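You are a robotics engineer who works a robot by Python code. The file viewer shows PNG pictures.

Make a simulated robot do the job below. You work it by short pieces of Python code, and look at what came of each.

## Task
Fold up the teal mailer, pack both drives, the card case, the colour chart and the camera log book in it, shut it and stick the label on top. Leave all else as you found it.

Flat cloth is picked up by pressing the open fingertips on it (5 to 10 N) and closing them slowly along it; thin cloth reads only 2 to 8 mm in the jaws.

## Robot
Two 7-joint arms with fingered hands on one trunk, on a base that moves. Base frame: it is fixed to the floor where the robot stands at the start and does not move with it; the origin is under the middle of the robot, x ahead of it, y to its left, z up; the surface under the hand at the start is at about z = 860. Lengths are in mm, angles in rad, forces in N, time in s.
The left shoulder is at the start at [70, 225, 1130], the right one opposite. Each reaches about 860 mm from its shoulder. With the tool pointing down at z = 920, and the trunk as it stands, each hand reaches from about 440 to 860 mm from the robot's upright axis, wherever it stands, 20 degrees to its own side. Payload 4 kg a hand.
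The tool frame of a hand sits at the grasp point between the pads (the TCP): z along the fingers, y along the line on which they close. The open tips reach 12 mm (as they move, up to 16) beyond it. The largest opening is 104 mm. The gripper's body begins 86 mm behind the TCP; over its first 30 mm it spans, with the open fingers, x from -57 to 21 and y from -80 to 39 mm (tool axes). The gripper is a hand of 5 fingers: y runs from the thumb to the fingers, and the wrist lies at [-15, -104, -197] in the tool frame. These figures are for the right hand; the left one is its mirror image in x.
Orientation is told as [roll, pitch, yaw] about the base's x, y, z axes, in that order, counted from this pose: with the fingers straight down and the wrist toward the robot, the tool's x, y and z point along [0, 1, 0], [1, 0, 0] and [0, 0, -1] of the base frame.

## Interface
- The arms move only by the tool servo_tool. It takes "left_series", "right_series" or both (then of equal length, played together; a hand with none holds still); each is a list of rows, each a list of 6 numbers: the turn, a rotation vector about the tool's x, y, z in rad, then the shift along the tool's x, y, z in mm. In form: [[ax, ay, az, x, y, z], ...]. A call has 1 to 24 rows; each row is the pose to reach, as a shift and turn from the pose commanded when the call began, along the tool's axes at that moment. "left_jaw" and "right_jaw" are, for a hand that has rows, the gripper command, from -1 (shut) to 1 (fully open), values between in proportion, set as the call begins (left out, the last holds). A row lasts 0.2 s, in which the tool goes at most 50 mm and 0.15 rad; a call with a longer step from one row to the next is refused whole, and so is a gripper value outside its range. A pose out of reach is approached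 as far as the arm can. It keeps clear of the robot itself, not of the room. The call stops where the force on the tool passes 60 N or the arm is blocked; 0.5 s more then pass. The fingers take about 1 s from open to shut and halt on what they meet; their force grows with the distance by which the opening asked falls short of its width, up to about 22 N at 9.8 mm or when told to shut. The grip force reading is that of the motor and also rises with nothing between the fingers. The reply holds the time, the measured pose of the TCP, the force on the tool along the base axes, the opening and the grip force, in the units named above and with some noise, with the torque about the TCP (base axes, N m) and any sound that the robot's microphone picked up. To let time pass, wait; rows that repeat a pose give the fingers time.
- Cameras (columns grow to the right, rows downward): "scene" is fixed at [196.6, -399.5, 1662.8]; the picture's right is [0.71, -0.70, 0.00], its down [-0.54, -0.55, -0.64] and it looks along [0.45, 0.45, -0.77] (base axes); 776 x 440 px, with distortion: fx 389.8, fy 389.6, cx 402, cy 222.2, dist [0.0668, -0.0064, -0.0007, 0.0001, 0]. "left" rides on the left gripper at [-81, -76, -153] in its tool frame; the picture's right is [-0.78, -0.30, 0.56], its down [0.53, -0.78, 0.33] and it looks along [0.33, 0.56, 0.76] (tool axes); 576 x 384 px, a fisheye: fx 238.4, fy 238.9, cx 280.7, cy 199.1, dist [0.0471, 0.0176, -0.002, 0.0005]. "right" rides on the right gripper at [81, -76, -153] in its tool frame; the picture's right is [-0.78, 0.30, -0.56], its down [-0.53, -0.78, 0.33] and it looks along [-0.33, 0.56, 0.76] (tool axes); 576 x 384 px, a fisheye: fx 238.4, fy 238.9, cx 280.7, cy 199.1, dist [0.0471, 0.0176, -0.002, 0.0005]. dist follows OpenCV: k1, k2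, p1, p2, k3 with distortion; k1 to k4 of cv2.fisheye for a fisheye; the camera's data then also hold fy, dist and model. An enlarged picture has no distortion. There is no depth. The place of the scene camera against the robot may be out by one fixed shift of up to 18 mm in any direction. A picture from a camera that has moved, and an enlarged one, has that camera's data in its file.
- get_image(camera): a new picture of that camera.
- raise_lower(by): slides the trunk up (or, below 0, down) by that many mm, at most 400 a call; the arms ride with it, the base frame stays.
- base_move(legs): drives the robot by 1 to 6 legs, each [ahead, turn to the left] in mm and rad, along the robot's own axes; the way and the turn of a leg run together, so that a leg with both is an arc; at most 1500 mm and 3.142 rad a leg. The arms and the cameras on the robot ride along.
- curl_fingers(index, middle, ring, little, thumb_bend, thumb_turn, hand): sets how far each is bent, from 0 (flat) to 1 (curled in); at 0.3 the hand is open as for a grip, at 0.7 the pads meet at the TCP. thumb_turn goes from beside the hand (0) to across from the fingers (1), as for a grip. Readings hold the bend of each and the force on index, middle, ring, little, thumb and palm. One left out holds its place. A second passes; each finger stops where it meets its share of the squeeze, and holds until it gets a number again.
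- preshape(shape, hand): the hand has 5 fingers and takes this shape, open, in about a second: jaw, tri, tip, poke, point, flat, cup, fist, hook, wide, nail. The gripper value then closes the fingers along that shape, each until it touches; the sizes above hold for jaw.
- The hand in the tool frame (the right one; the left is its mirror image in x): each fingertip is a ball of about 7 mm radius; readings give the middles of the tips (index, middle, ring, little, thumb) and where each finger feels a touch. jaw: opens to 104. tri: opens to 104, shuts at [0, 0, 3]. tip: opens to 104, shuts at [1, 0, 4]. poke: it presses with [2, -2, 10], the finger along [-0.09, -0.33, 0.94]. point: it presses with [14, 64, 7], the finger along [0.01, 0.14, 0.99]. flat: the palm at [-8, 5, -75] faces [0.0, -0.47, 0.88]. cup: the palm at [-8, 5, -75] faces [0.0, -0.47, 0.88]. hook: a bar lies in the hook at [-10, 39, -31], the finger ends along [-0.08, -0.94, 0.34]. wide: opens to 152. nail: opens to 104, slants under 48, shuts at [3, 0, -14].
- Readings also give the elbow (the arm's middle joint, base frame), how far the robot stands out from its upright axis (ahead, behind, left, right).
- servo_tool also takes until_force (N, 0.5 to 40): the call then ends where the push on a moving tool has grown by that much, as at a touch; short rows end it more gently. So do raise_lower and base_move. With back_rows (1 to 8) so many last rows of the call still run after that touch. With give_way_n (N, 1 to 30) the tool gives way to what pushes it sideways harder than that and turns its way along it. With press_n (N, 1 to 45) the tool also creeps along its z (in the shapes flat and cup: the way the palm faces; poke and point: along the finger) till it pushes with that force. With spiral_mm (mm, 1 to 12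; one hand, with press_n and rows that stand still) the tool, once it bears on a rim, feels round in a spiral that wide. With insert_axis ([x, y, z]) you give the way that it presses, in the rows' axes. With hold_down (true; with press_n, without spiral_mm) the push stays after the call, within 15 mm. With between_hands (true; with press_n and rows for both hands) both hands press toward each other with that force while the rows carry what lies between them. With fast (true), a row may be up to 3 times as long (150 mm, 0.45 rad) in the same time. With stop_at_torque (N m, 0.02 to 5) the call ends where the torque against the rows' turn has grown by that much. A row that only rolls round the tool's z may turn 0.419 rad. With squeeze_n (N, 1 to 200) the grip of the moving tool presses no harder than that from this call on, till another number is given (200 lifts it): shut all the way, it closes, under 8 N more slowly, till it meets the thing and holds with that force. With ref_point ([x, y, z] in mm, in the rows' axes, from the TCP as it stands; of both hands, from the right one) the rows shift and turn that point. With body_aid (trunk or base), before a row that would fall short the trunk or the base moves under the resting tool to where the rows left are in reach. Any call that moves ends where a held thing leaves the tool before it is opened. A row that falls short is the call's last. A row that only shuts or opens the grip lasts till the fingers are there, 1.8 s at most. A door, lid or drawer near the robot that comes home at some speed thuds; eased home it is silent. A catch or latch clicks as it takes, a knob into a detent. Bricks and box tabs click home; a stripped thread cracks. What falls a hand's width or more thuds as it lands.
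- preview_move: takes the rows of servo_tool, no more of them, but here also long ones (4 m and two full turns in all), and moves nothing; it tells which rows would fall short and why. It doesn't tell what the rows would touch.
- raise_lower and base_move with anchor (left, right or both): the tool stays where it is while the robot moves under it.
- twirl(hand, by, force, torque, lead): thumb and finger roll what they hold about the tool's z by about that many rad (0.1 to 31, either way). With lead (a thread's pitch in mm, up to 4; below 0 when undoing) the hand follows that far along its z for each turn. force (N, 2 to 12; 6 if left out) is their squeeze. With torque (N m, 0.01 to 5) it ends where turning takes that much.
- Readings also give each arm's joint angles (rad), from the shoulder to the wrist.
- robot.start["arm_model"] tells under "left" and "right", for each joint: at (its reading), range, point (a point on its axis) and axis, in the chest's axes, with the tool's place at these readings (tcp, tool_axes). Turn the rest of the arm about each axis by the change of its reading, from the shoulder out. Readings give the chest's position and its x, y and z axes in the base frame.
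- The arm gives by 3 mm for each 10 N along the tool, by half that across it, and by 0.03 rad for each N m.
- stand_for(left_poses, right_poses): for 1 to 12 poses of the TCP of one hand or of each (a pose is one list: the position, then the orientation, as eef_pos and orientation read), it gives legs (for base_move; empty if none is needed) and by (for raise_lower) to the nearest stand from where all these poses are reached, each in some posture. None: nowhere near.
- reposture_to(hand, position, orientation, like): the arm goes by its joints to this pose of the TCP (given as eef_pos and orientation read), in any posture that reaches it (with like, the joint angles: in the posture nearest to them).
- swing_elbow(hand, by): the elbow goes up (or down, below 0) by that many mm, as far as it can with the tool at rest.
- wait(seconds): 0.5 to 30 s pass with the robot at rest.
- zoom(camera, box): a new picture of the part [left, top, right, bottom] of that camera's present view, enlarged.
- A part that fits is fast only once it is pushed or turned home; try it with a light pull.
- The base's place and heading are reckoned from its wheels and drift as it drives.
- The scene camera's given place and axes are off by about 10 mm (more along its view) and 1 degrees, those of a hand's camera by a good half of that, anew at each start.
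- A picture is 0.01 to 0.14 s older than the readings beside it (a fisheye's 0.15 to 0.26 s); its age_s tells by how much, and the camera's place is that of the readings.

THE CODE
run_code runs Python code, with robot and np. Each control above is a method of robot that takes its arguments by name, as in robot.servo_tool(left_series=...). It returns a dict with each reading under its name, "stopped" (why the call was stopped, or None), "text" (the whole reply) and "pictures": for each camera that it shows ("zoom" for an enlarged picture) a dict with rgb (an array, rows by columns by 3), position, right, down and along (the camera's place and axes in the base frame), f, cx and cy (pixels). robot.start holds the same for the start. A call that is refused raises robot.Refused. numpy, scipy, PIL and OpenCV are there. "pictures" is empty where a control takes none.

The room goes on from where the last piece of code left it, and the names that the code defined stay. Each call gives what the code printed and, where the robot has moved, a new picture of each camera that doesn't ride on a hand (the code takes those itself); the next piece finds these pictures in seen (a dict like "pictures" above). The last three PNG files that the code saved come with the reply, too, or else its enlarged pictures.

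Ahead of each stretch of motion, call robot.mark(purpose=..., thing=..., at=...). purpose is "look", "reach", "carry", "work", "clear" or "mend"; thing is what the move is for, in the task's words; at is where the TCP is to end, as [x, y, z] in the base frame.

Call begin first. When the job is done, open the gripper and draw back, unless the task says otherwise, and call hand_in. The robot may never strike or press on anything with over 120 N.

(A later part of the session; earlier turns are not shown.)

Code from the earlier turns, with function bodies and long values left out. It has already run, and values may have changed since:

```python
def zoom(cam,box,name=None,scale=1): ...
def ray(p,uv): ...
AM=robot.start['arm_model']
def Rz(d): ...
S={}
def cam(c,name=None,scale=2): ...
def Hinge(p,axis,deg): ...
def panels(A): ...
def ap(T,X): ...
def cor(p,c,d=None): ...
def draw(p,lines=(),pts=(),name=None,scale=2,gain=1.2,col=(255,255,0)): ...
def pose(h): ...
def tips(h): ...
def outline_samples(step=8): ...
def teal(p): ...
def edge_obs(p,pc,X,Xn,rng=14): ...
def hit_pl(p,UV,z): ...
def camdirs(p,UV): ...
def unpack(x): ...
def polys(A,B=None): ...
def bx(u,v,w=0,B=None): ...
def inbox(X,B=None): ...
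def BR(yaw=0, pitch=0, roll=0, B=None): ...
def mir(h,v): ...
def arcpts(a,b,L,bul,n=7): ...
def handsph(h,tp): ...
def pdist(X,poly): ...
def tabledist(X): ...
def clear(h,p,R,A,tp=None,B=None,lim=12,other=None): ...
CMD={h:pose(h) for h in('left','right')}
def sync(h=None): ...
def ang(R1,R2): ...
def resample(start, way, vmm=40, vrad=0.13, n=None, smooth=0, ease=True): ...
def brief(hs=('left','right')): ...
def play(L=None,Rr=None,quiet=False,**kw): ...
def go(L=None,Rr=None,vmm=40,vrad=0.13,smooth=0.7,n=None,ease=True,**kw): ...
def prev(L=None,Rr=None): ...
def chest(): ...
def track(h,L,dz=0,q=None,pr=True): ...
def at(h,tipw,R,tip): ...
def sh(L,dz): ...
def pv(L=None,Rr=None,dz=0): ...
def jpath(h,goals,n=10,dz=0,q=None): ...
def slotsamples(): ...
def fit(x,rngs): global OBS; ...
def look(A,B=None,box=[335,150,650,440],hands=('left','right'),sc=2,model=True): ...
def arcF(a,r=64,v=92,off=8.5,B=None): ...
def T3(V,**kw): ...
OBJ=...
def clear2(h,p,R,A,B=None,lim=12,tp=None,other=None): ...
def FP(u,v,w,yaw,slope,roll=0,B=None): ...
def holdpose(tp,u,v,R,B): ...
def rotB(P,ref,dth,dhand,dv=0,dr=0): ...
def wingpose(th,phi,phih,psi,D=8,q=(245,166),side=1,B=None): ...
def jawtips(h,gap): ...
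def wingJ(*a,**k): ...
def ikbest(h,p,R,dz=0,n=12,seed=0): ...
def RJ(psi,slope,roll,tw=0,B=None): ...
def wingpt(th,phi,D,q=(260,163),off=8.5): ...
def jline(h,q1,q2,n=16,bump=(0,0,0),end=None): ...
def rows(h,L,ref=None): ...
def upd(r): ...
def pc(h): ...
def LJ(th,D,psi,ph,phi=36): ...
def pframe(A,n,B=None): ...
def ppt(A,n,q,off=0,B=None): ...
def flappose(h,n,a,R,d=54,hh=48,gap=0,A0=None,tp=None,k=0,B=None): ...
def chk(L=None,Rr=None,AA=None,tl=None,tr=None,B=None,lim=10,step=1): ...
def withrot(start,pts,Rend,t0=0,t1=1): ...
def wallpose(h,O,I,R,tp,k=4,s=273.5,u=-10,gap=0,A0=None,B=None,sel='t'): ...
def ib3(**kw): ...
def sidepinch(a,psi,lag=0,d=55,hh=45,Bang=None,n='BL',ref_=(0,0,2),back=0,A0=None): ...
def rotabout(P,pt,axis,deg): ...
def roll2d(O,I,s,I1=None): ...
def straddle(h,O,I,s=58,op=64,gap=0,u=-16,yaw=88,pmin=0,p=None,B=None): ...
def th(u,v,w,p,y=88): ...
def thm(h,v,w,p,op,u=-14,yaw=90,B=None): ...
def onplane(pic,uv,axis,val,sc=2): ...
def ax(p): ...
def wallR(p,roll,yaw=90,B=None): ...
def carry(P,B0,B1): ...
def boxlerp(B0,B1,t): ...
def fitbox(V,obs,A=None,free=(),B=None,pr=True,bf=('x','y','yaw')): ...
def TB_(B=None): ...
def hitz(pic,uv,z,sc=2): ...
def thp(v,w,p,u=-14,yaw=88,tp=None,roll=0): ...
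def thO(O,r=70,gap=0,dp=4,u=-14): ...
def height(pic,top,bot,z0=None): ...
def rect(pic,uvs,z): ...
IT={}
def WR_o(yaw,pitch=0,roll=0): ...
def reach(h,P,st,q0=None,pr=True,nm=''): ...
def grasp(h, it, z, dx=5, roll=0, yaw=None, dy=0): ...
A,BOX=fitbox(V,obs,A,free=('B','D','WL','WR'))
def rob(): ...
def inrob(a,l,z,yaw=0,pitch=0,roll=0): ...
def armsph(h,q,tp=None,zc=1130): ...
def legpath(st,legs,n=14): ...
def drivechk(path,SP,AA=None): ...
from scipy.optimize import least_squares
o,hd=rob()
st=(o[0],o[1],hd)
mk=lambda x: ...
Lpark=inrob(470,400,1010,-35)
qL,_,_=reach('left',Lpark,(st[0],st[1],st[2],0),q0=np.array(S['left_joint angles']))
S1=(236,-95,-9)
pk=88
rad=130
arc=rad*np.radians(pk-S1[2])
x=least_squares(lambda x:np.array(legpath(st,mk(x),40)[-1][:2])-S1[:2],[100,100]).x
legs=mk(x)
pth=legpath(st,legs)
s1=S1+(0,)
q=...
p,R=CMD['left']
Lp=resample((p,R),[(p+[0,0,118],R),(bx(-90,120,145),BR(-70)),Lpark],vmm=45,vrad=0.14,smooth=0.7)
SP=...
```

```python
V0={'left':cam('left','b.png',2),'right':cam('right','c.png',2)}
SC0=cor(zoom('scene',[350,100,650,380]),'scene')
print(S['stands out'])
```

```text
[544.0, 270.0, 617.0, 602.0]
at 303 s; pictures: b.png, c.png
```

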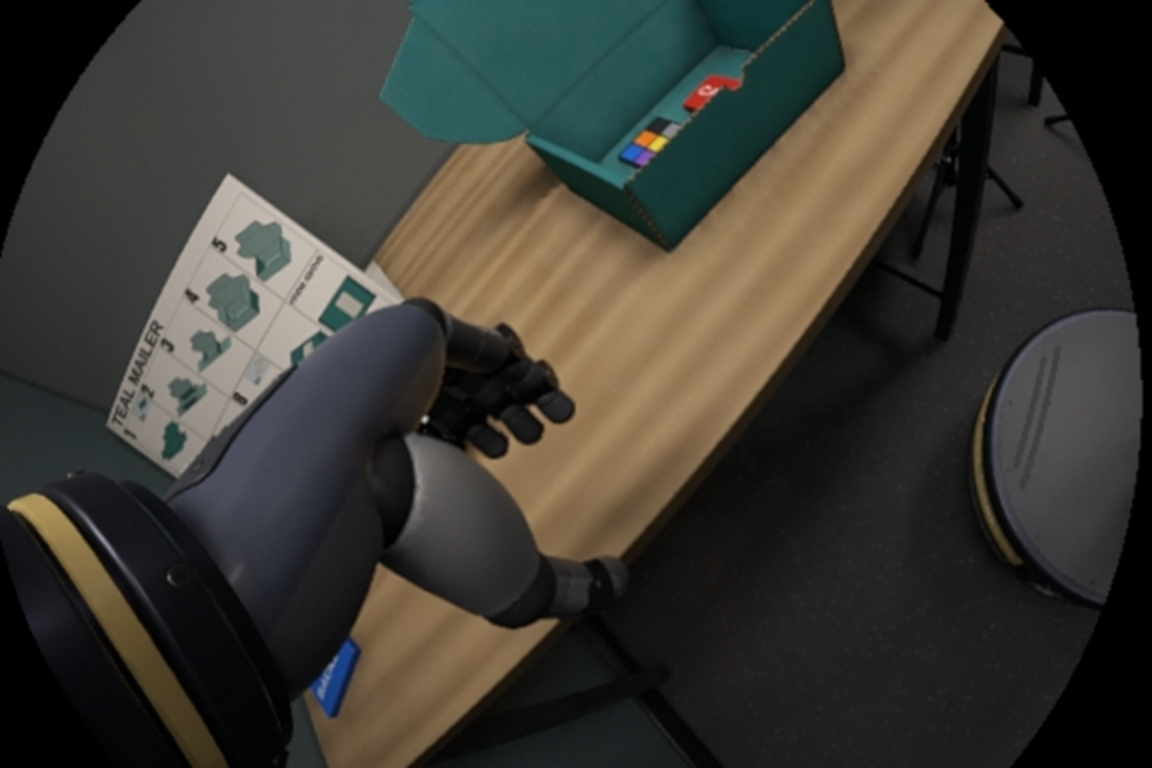

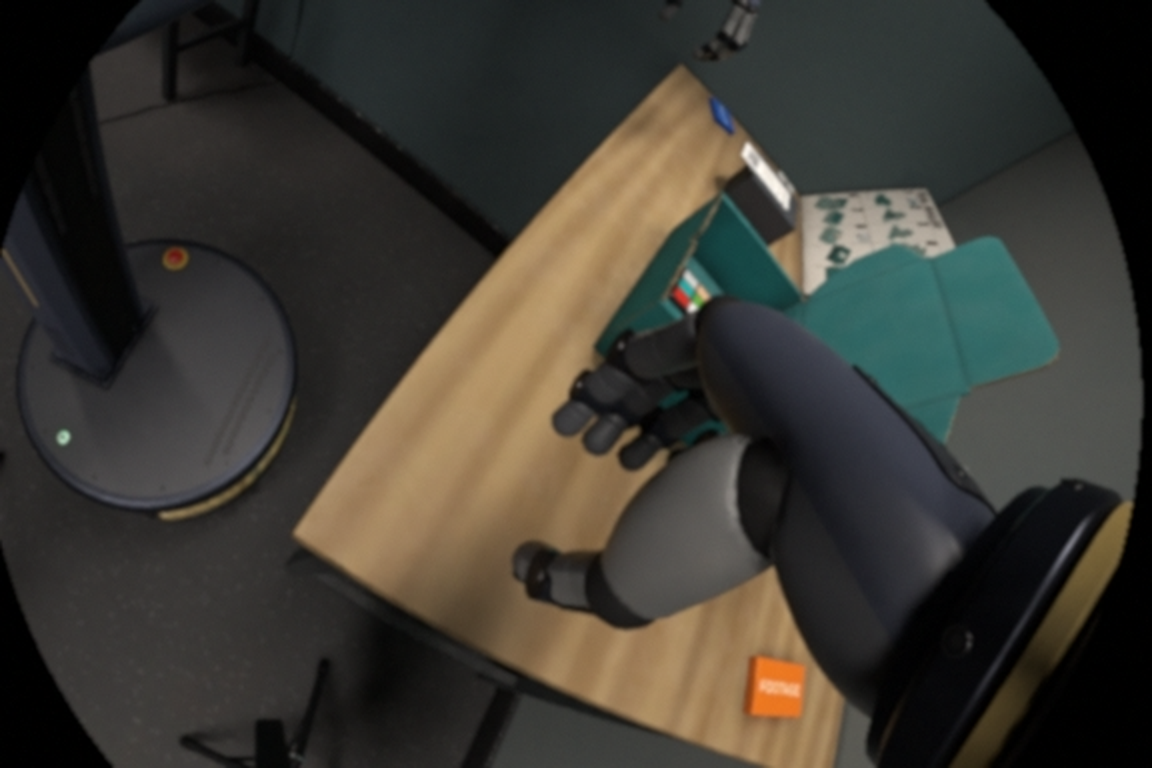

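```python
pc=cor(V0['right'],'right')
for uv in((170,98),(243,64),(500,255)): print(hitz(pc,uv,0).round())
X,Rr,N=SP['left']; W=np.concatenate([X@Rz(s[2]).T+[s[0],s[1],0] for s in pth]); print(W.min(0).round(),W.max(0).round())
for xx in(-500,-400,-300,-200,-100,0): print(xx,W[W[:,0]<xx][:,1].max().round() if (W[:,0]<xx).any() else None)
```

```text
[-701.  379.    0.]
[-684.  686.    0.]
[475. 673.   0.]
[-514. -234. 1006.] [ 820.  542. 1207.]
-500 -89.0
-400 263.0
-300 380.0
-200 438.0
-100 479.0
0 510.0
at 303 s; pictures: none, as the robot has not moved
```

```python
e=pth[-1]; Rp=np.array([e[0],e[1],0])+Rz(e[2])@np.array([410,-215,1000.])
robot.mark(purpose='reach',thing='drives and camera log book',at=Rp.round().tolist())
r=upd(robot.base_move(legs=[[float(a),float(np.radians(t))] for a,t in legs]))
print(r['stopped'],S['robot x, y, heading'],S['chest position']); sync(); brief()
V=look(A,box=[350,100,650,380],hands=('left','right'),model=True)
```

```text
None [245.0, -105.0, -0.181] [246.5, -101.5, 1137.1]
L p [ 781.5  208.2 1011.3] box [ 86.9 360.6 149.6] err [0. 0. 0.] 0.0 F [-1.2, -0.1, -0.2] gap 57.5 ff [0.0, 0.0, 0.0, 0.1, 0.0, 0.0]
R p [ 611.9 -386.   999.6] box [  24.2 -254.2  137.9] err [0. 0. 0.] 0.0 F [-0.3, 0.3, 0.0] gap 42.5 ff [0.0, 0.1, 0.0, 0.1, 0.1, 0.0]
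at 313 s; pictures: scene, a.png, b.png, c.png
```

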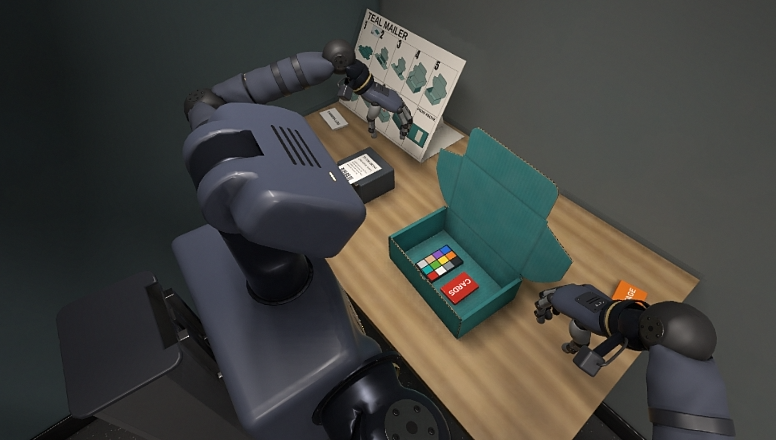

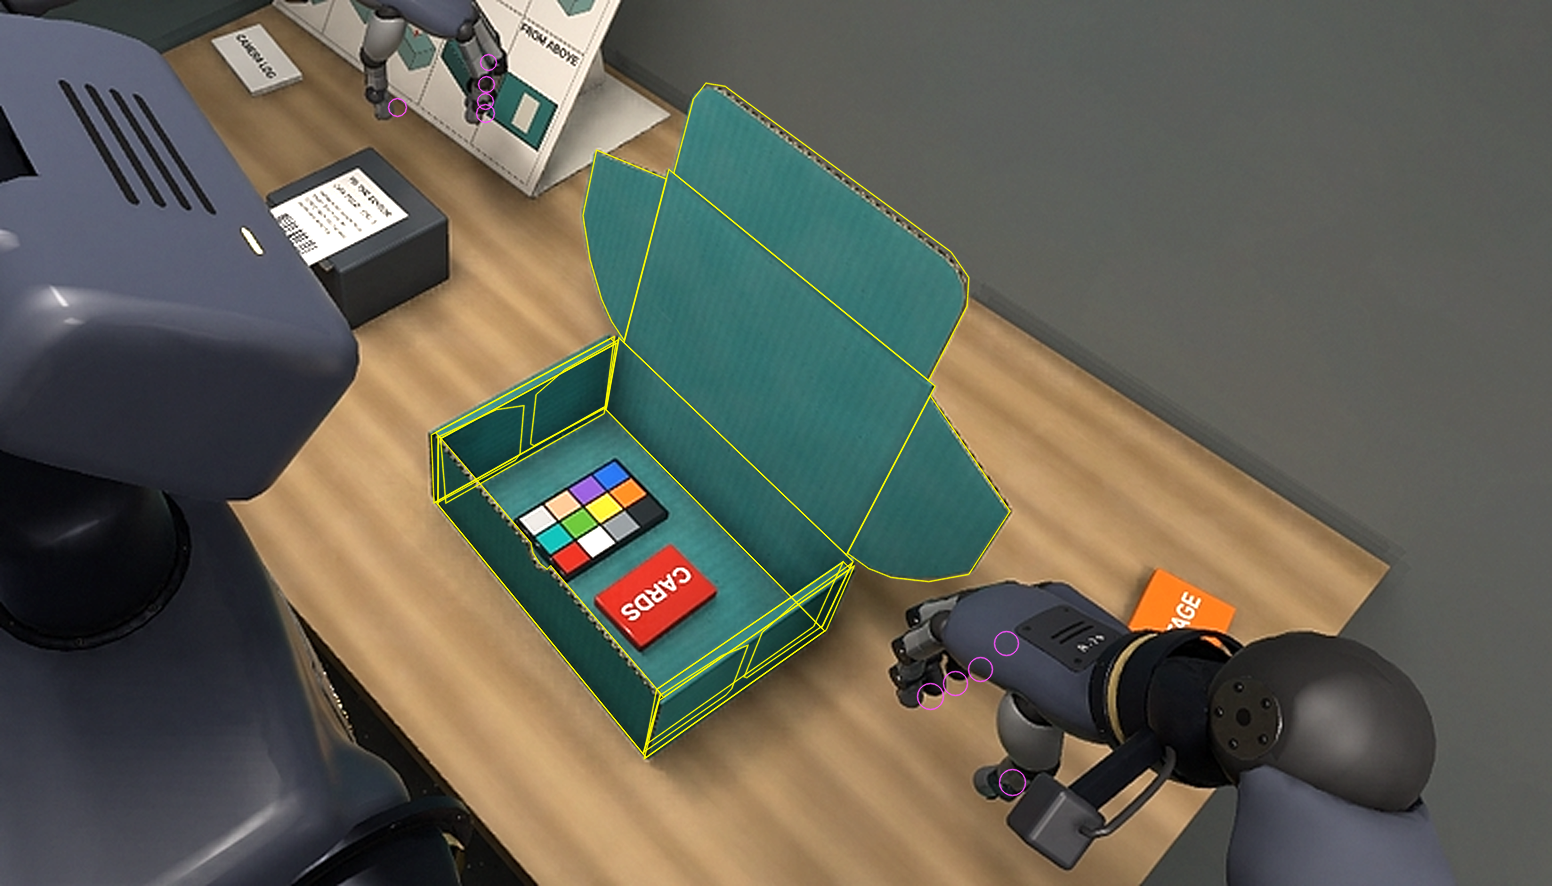

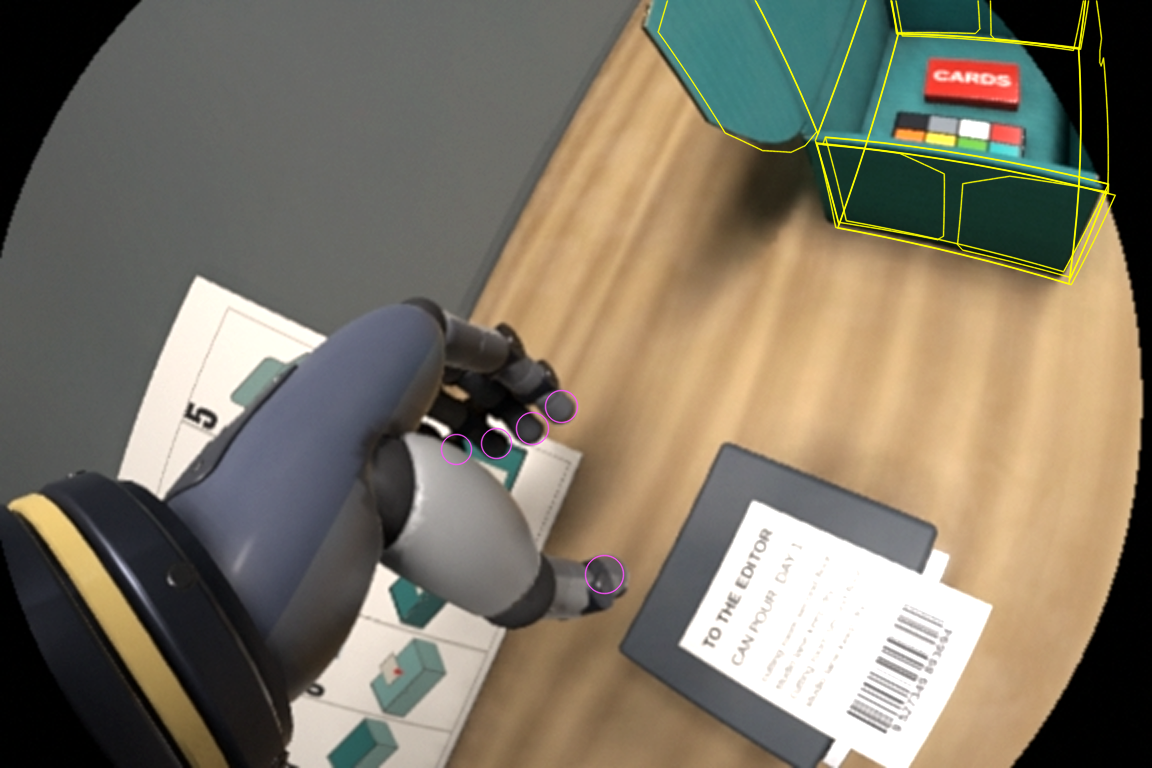

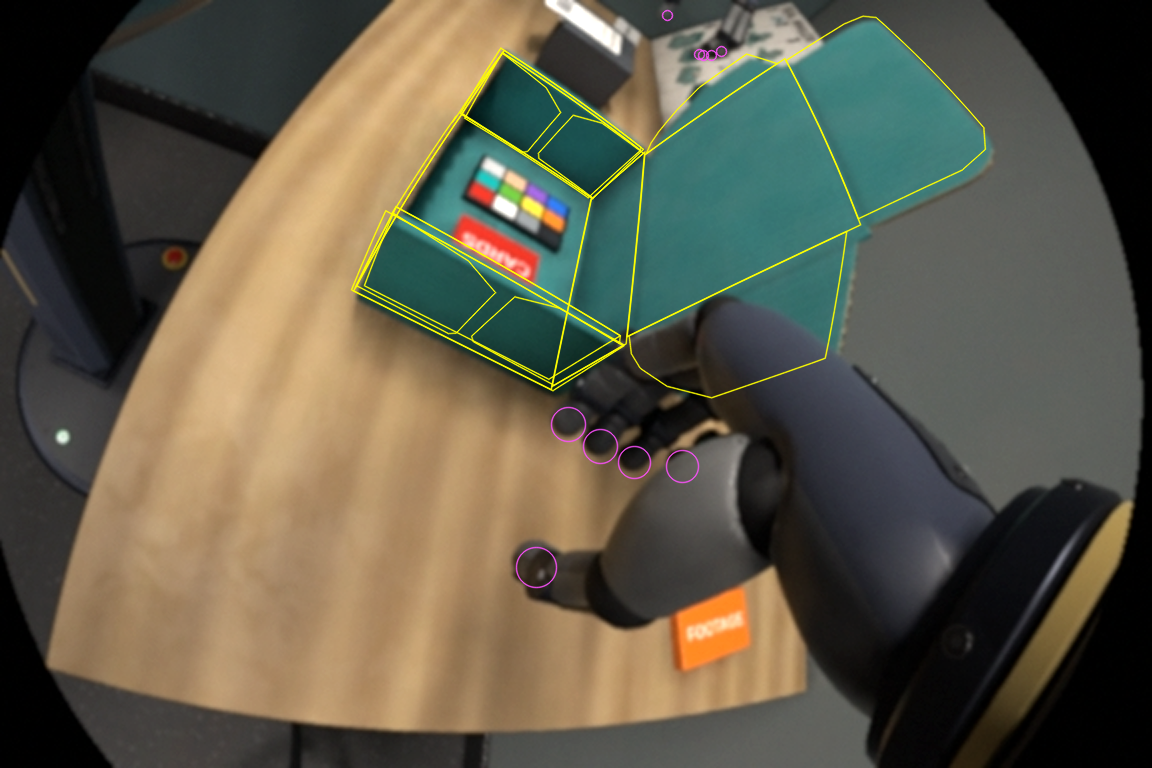

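```python
def Tf(x,P):
    P=np.asarray(P,float); c=np.array([630,-100,0.]); return (P-c)@Rz(x[2]).T+c+[x[0],x[1],0]
def refit(V,oldpts,tipobs):
    # oldpts: (cam,uv,Xold) seen by hand cams ; tipobs: (uv,Xnew) seen by the scene cam
    def res(x):
        r=[np.cross(Tf(x,X)-V[c]['position'],ray(V[c],np.array(uv)/2-0.25)) for c,uv,X in oldpts]
        o=Tf(x,V['scene']['position'])
        r+=[np.cross(X-o,Rz(x[2])@ray(V['scene'],np.array(uv)/2-0.25)) for uv,X in tipobs]
        return np.concatenate(r)
    s=least_squares(res,[0,0,0.],loss='soft_l1',f_scale=2); print(s.x.round(2),np.linalg.norm(s.fun.reshape(-1,3),axis=1).round(1)); return s.x
def applyT(x):
    global SCT
    c=Tf(x,[BOX['x'],BOX['y'],0]); BOX['x'],BOX['y']=float(c[0]),float(c[1]); BOX['yaw']+=float(x[2])
    for it in IT.values(): it['c']=Tf(x,it['c']); it['ax']=it['ax']+x[2]
    for k in OBJ: OBJ[k]=Tf(x,OBJ[k])
    SCT=SCT+[x]
SCT=[]
if 'cor0' not in globals(): cor0=cor
def cor(p,c,d=None):
    q=cor0(p,c,d)
    if c=='scene':
        for x in SCT:
            q['position']=Tf(x,q['position'])
            for k in('right','down','along'): q[k]=Rz(x[2])@q[k]
    return q
OBJ.pop('cards',None)
sc=V['scene']
lab=[hitz(sc,uv,932) for uv in((358,167),(408,215),(293,272))]
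crd=[hitz(sc,uv,876) for uv in((671,545),(717,589),(640,641),(595,597))]
print(np.round(lab),rect(sc,((671,545),(717,589),(640,641),(595,597)),876))
op=[('left',(680,644),lab[0]),('left',(753,501),lab[1]),('left',(992,606),lab[2]),
    ('left',(926,92),crd[0]),('left',(931,59),crd[1]),('left',(1019,61),crd[2]),('left',(1020,97),crd[3]),
    ('left',(1066,277),ppt(A,'base',(-84.7,127))[0]),('left',(829,220),ppt(A,'base',(84.7,127))[0]),
    ('right',(355,300),ppt(A,'base',(-84.7,-127))[0]),('right',(993,155),ppt(A,'T',(403.5,-105.5))[0]),('right',(871,234),ppt(A,'D',(330,-117))[0]),('right',(841,366),ppt(A,'WR',(298,-191))[0]),('right',(504,54),ppt(A,'OL',(-84.7,211))[0])]
tl,tr=tips('left'),tips('right')
to=[((382,110),tl[4]),((473,114),tl[0]),((989,782),tr[4]),((910,695),tr[0]),((934,684),tr[1])]
x=refit(V,op,to)
```

```text
[[740. 273. 932.]
 [728. 196. 932.]
 [616. 212. 932.]] {'c': array([ 623.7, -168.9,  876. ]), 'L': np.float64(71.7), 'W': np.float64(45.8), 'ax': np.float64(172.0), 'skew': np.float64(2.7)}
[ 5.54 -7.31  0.26] [1.4 1.7 3.9 2.1 1.9 2.8 1.7 2.9 0.4 2.  5.3 3.4 5.3 0.3 6.1 3.1 1.7 1.3 1.9]
at 313 s; pictures: none, as the robot has not moved
```

```python
applyT(x); print(BOX)
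sc=cor(zoom('scene',[350,100,650,380]),'scene')
cd=rect(sc,((671,545),(717,589),(640,641),(595,597)),876); ch=rect(sc,((617,459),(668,509),(565,574),(515,522)),872)
print(inbox(cd['c']),cd['ax']-BOX['yaw'],inbox(ch['c']),ch['ax']-BOX['yaw'],ch)
GF=grasp('right',IT['footage'],875,yaw=IT['footage']['ax']+90,dx=9); GB=grasp('left',IT['backup'],875)
print(GF[0],GB[0],IT['footage'],IT['backup'])
Rp=resample(CMD['right'],[(np.array([760,-455,965.]),WR_o(90)),(GF[0]+[-5,0,50],GF[1])],vmm=40,smooth=0.7)
Lp=resample(CMD['left'],[(np.array([680,420,1000.]),WR_o(-5)),(GB[0]+[0,-3,50],GB[1])],vmm=42,smooth=0.7)
print(len(Lp),len(Rp))
chk(L=Lp,Rr=Rp,tl=jawtips('left',78),tr=jawtips('right',78),lim=30)
pv(L=Lp+[GB]); pv(Rr=Rp+[GF])
q=track('left',Lp[::2]+[GB]); q=track('right',Rp[::2]+[GF])
```

```text
{'x': 638.3726820248111, 'y': -138.83939232718873, 'yaw': -9.844212506195236, 'z': 861.7, 'roll': 0.0}
[ -2.35 -38.33  14.3 ] 182.14421250619526 [ 3.45 41.13 10.3 ] 181.44421250619524 {'c': array([648.8, -98.9, 872. ]), 'L': np.float64(98.2), 'W': np.float64(57.3), 'ax': np.float64(171.6), 'skew': np.float64(1.4)}
[ 850.15 -448.49  875.  ] [620.45 533.23 875.  ] {'c': array([ 859.07, -447.31,  874.  ]), 'L': 93, 'W': 55, 'ax': np.float64(7.558336095165855), 'h': 13} {'c': array([619.03, 538.02, 870.5 ]), 'L': np.float64(93.9), 'W': np.float64(55.6), 'ax': np.float64(106.55833609516586), 'skew': np.float64(1.3), 'h': np.float64(9.811663447234082)}
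11 8
0 [('R', [34.0, -253.0, 134.0], {'WR': ('r6', 17)})]
1 [('R', [69.0, -262.0, 126.0], {'WR': ('m5', 9)})]
2 [('R', [104.0, -272.0, 119.0], {'WR': ('m4', 27)})]
every row is in reach
every row is in reach
  q [ 0.8   1.6  -0.6   1.88 -1.32  1.14  2.87] e 0 0.00 margin 0.13 elbow [  82.  555. 1148.] wrist [ 379.  483. 1207.]
  q [ 0.16  2.31 -0.62  1.93 -0.37  0.51  2.28] e 0 0.00 margin 0.26 elbow [  51.  477. 1350.] wrist [ 321.  525. 1204.]
  q [ 0.16  2.45 -0.87  1.93  0.04  0.44  1.98] e 0 0.00 margin 0.12 elbow [  44.  447. 1381.] wrist [ 268.  564. 1200.]
  q [ 0.15  2.48 -1.06  1.89  0.29  0.41  1.82] e 0 0.00 margin 0.09 elbow [  41.  442. 1385.] wrist [ 221.  600. 1188.]
  q [ 0.14  2.41 -1.22  1.83  0.53  0.35  1.63] e 0 0.00 margin 0.15 elbow [  44.  459. 1370.] wrist [ 181.  632. 1152.]
  q [ 0.14  2.34 -1.32  1.76  0.72  0.31  1.5 ] e 0 0.00 margin 0.23 elbow [  44.  476. 1351.] wrist [ 155.  655. 1122.]
  q [ 0.2   2.21 -1.36  1.73  0.84  0.24  1.32] e 0 0.00 margin 0.36 elbow [  38.  502. 1315.] wrist [ 154.  658. 1072.]
  q [ 1.17  1.15 -0.9   2.01  1.93 -1.38 -0.62] e 0 0.00 margin 0.51 elbow [ 211. -520. 1090.] wrist [ 430. -325. 1192.]
  q [ 1.23  0.98 -0.98  1.65  1.94 -1.52 -0.93] e 0 0.00 margin 0.49 elbow [ 261. -489. 1082.] wrist [ 517. -342. 1177.]
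  q [ 1.31  0.76 -1.03  1.22  1.9  -1.67 -1.26] e 0 0.00 margin 0.34 elbow [ 314. -441. 1083.] wrist [ 602. -351. 1159.]
  q [ 1.38  0.45 -0.97  0.66  1.71 -1.8  -1.61] e 0 0.00 margin 0.21 elbow [ 371. -352. 1090.] wrist [ 679. -334. 1129.]
  q [ 1.44  0.19 -0.72  0.08  1.33 -1.77 -1.97] e 2 0.00 margin 0.05 elbow [ 396. -274. 1108.] wrist [ 699. -327. 1072.]
at 313 s; pictures: scene, 659_zoom.png
```

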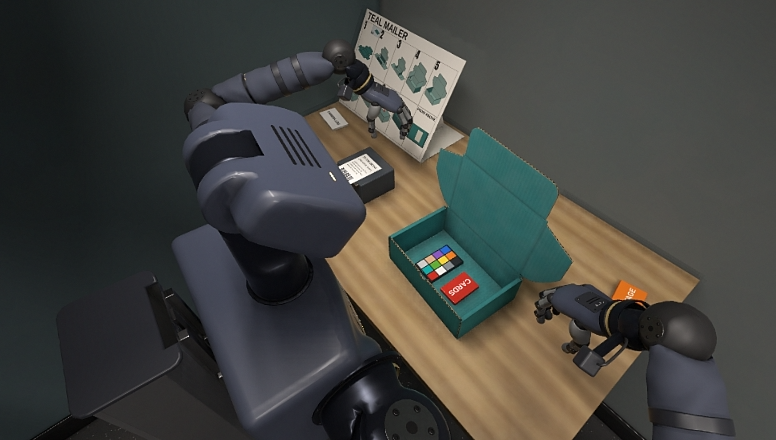

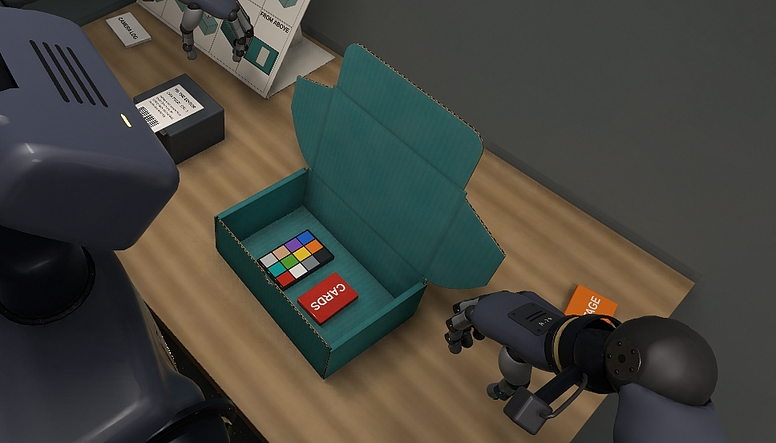

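```python
for ro in(6,-6):
    g=grasp('right',IT['footage'],875,yaw=IT['footage']['ax']+90,dx=8,roll=ro); print(ro,g[1][:,2].round(2))
RO=6 if grasp('right',IT['footage'],875,yaw=97,roll=6)[1][0,2]>0 else -6
GF=grasp('right',IT['footage'],875,yaw=IT['footage']['ax']+90,dx=8,roll=RO)
Rp=resample(CMD['right'],[(np.array([700,-470,975.]),WR_o(85,0,RO/2)),(GF[0]+[-8,0,50],GF[1])],vmm=40,smooth=0.8,n=len(Lp))
chk(L=Lp,Rr=Rp,tl=jawtips('left',78),tr=jawtips('right',78),lim=30)
q=track('right',Rp[-1:]+[GF])
t=prev(Lp,Rp); print(t[:200])
if 'every row is in reach' in t:
    robot.mark(purpose='reach',thing='both drives',at=GF[0].round().tolist())
    r=play(L=Lp,Rr=Rp,left_jaw=0.5,right_jaw=0.5)
    V=look(A,box=[350,100,650,380],model=False)
    def outl(it,z=None):
        a=np.radians(it['ax']); e1=np.array([np.cos(a),np.sin(a),0]); e2=np.array([-e1[1],e1[0],0]); c=np.array(it['c'],float); c[2]=z or c[2]
        return np.array([c+s1*e1*it['L']/2+s2*e2*it['W']/2 for s1,s2 in((1,1),(1,-1),(-1,-1),(-1,1))])
    draw(V['left'],[outl(IT['backup'],873.7),outl(IT['log'],869.7)],list(tips('left')),'b.png',2); draw(V['right'],[outl(IT['footage'])],list(tips('right')),'c.png',2)
```

```text
6 [-0.1  -0.01 -0.99]
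-6 [ 0.1   0.01 -0.99]
0 [('R', [27.0, -256.0, 135.0], {'WR': ('r6', 24)})]
1 [('R', [50.0, -271.0, 130.0], {'WR': ('r5', 24)})]
  q [ 1.35  0.45 -0.93  0.69  1.68 -1.74 -1.69] e 0 0.00 margin 0.27 elbow [ 369. -355. 1081.] wrist [ 676. -335. 1122.]
  q [ 1.29  0.38 -0.86  0.55  1.58 -1.7  -1.8 ] e 0 0.00 margin 0.31 elbow [ 373. -334. 1063.] wrist [ 684. -334. 1072.]
every row is in reach
left fingertips at the last pose, as now bent (base frame): [[658.0, 534.0, 920.0], [652.0, 550.0, 920.0], [648.0, 567.0, 924.0], [646.0, 581.0, 936.0], [586.0, 519.0, 921.0]]
ri
  >> left joints allow a turn about the tool's z of: [2.094, -0.873] | right joints allow a turn about the tool's z of: [4.363, -0.349]
L p [620.9 530.1 924.6] box [-131.6  656.1   62.9] err [ 0.4 -0.1 -0.4] 0.002 F [-0.5, -0.2, 0.1] gap 80.7 ff [0.0, 0.0, 0.0, 0.1, 0.0, 0.0]
R p [ 844.  -446.6  924.8] box [ 255.2 -268.1   63.1] err [ 0.9  1.8 -0.2] 0.005 F [0.6, 0.0, 0.1] gap 80.3 ff [0.0, 0.0, 0.1, 0.1, 0.0, 0.0]
at 316 s; pictures: scene, a.png, b.png, c.png
```

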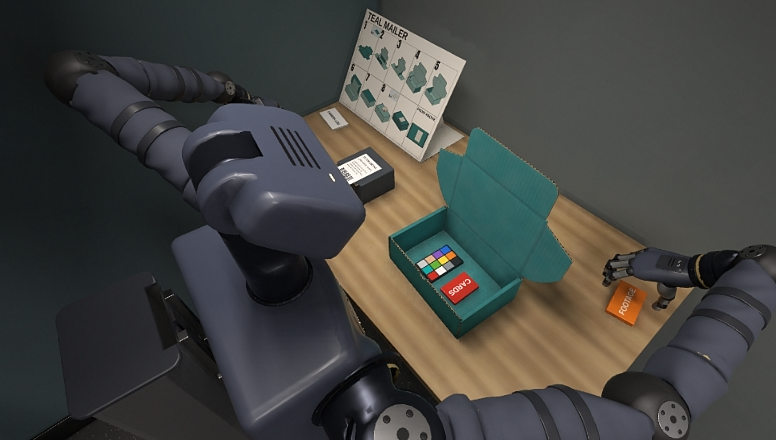

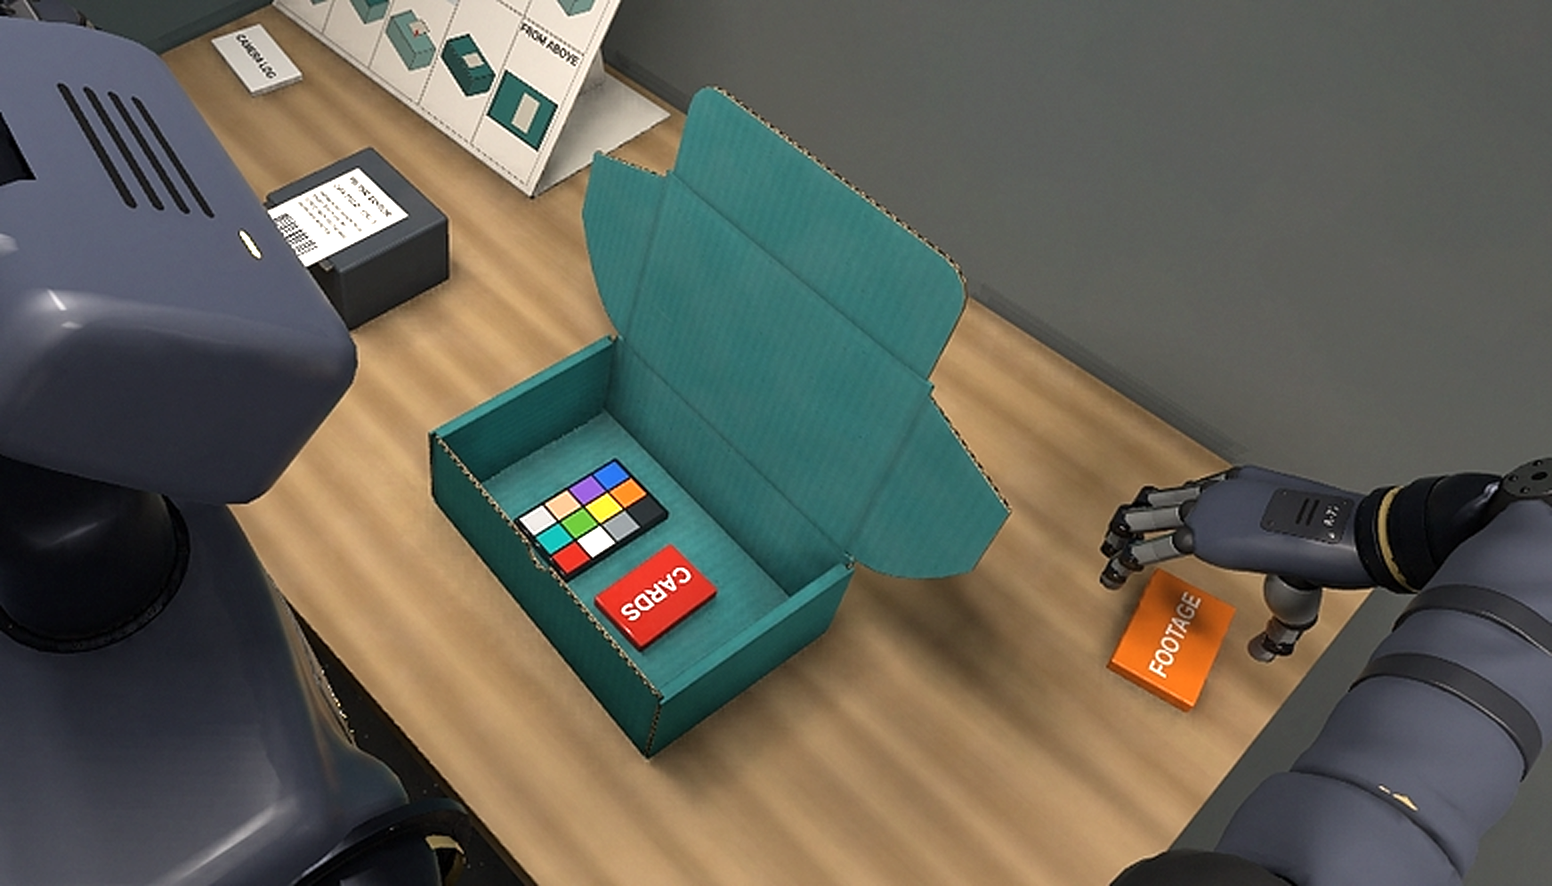

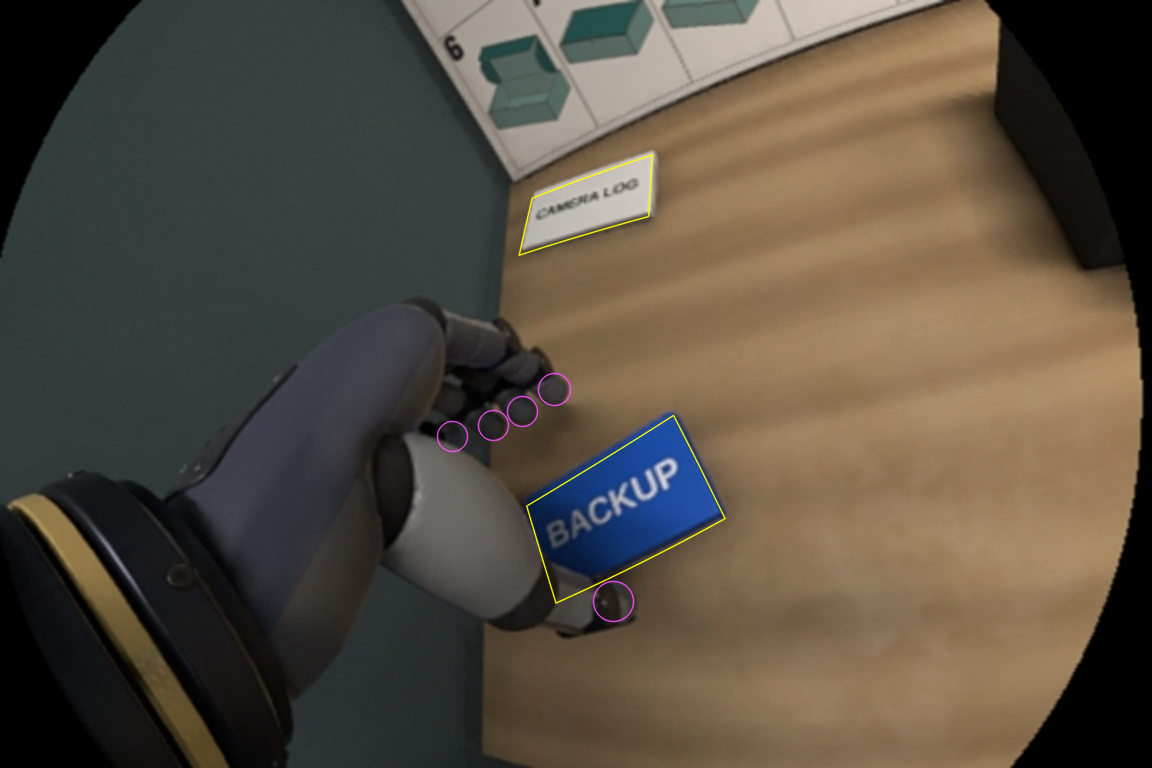

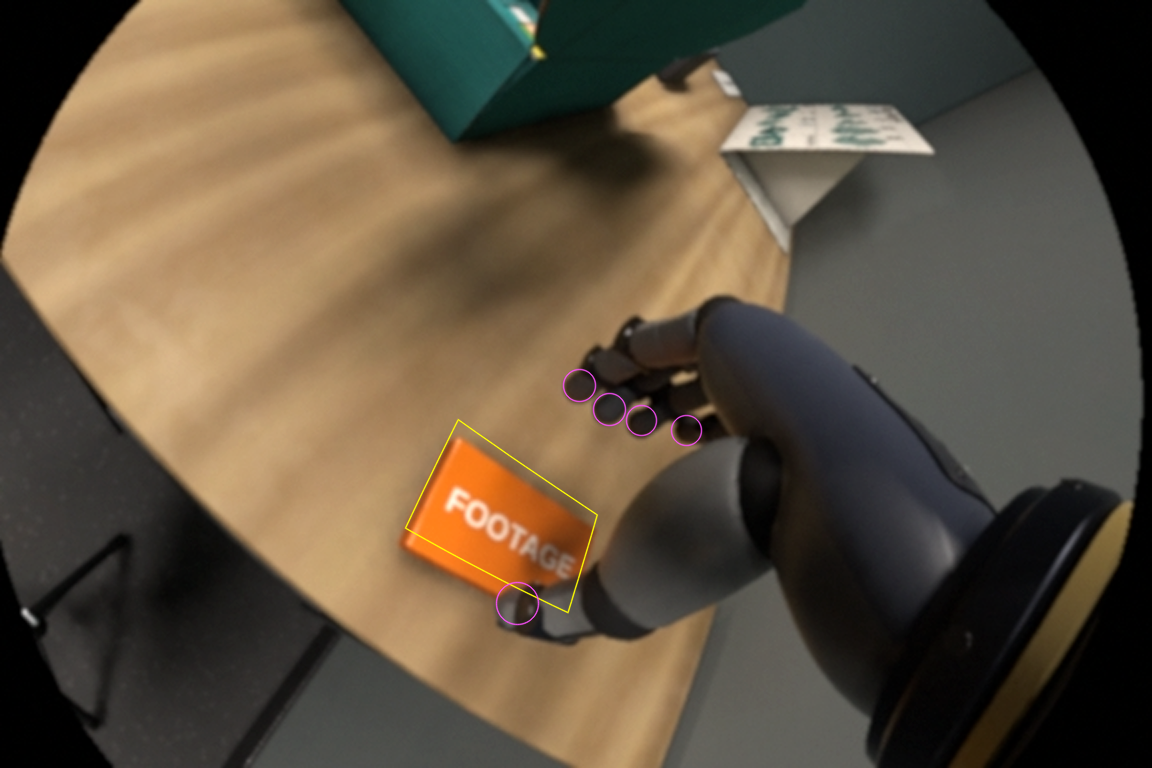

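```python
def rect3(pic,a,b,c,z):
    # b is the corner between a and c
    P=[hitz(pic,uv,z) for uv in(a,b,c)]; e1=P[0]-P[1]; e2=P[2]-P[1]; cen=(P[0]+P[2])/2
    if np.linalg.norm(e1)<np.linalg.norm(e2): e1,e2=e2,e1
    a1=np.degrees(np.arctan2(e1[1],e1[0]))%180; a2=(np.degrees(np.arctan2(e2[1],e2[0]))+90)%180
    return dict(c=cen.round(1),L=round(np.linalg.norm(e1),1),W=round(np.linalg.norm(e2),1),ax=round(a1,1),ax2=round(a2,1))
print(rect3(V['right'],(409,535),(460,438),(597,527),873.7))
print(rect(V['scene'],((1158,570),(1235,608),(1191,700),(1111,661)),873.7))
print(rect3(V['left'],(720,510),(671,411),(526,500),873.7))
print(rect(V['left'],((535,192),(655,151),(650,210),(522,249)),869.7))
print(GF[0],GB[0])
o=np.array(V['scene']['position'])
for uv,t in(((1262,652),4),((1111,579),0)):
    X=tips('right')[t]; d=ray(V['scene'],np.array(uv)/2-.25); print(t,X.round(1),(hitz(V['scene'],uv,X[2])-X).round(1))
```

```text
{'c': array([ 862.5, -450.9,  873.7]), 'L': np.float64(90.8), 'W': np.float64(49.8), 'ax': np.float64(8.1), 'ax2': np.float64(5.2)}
{'c': array([ 860.3, -447.9,  873.7]), 'L': np.float64(91.3), 'W': np.float64(52.6), 'ax': np.float64(7.8), 'skew': np.float64(4.4)}
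{'c': array([622.5, 538.7, 873.7]), 'L': np.float64(93.0), 'W': np.float64(53.8), 'ax': np.float64(106.2), 'ax2': np.float64(106.3)}
{'c': array([837.7, 534.3, 869.7]), 'L': np.float64(104.9), 'W': np.float64(56.5), 'ax': np.float64(75.5), 'skew': np.float64(-0.1)}
[ 851.14 -448.36  875.  ] [620.45 533.23 875.  ]
4 [ 850.1 -492.2  921.2] [-2.6  0.9 -0. ]
0 [ 832.2 -401.1  920.7] [-2.3  3.8  0. ]
at 316 s; pictures: none, as the robot has not moved
```

```python
IT['footage'].update(c=np.array([862.3,-450.3,873.7]),ax=7.5); IT['backup'].update(c=np.array([622.3,538.7,873.7]),ax=106.2); IT['log'].update(c=np.array([837.7,534.3,869.7]),ax=75.5)
GF=grasp('right',IT['footage'],874.3,yaw=97.5,dx=9,roll=RO,dy=1); GB=grasp('left',IT['backup'],874,dx=6,dy=1.5)
up=lambda G,d:(G[0]+[0,0,d],G[1])
r=play(L=[up(GB,28),up(GB,6)],Rr=[up(GF,28),up(GF,6)],quiet=True)
r=play(L=[GB],Rr=[GF],until_force=3)
r=play(L=[CMD['left']],Rr=[CMD['right']],left_jaw=-1,right_jaw=-1,squeeze_n=10)
print(tips('left').round(1),tips('right').round(1))
V=look(A,box=[350,100,650,380],model=False)
```

```text
>> left joints allow a turn about the tool's z of: [6.109, -1.047] | right joints allow a turn about the tool's z of: [4.189, -0.175]
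  >> left joints allow a turn about the tool's z of: [6.109, -1.222] | right joints allow a turn about the tool's z of: [4.189, 0.0]
L p [626.4 532.5 873.9] box [-126.6  659.4   12.2] err [ 1.  -0.9 -0.1] 0.005 F [0.2, -0.4, -0.7] gap 80.7 ff [0.0, 0.0, 0.0, 0.0, 0.1, 0.1]
R p [ 854.6 -448.5  875. ] box [ 266.  -268.1   13.3] err [1.4 2.  0.7] 0.005 F [0.9, 0.0, -0.7] gap 80.3 ff [0.0, 0.0, 0.0, 0.1, 0.1, 0.1]
  >> left_mean force: [-0.02, -0.04, -0.01] | left_touch: [[-5.5, 22.0, 3.7], [11.2, 21.9, 4.2], -, -, [0.4, -34.2, 2.9]] | right_mean force: [-0.12, 0.01, 0.17] | right_touch: [[6.0, 24.1, 3.9], -, -, -, [0.1, -31.9, 2.6]] | left joints allow a turn about the tool's z of: [6.109, -1.222] | right joints allow a turn about the tool's z of: [4.189, 0.0]
L p [626.1 532.6 873.8] box [-126.9  659.5   12.1] err [ 0.7 -0.8 -0.2] 0.005 F [0.1, -0.4, -0.2] gap 53.7 ff [0.8, 0.3, 0.2, 0.0, 1.5, 0.0]
R p [ 854.6 -448.4  875.4] box [ 266.  -268.    13.7] err [1.4 2.1 1.1] 0.005 F [-0.8, 0.9, -0.8] gap 52.2 ff [1.1, 0.0, 0.1, 0.0, 0.6, 0.0]
[[654.9 534.3 870. ]
 [651.3 550.5 869. ]
 [646.3 567.6 873.5]
 [656.  584.6 887.2]
 [586.4 521.6 870.8]] [[ 845.1 -419.5  870.9]
 [ 861.6 -416.2  872.6]
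 [ 877.7 -417.1  877.8]
 [ 892.5 -428.5  892. ]
 [ 860.1 -486.3  872. ]]
at 320 s; pictures: scene, a.png, b.png, c.png
```

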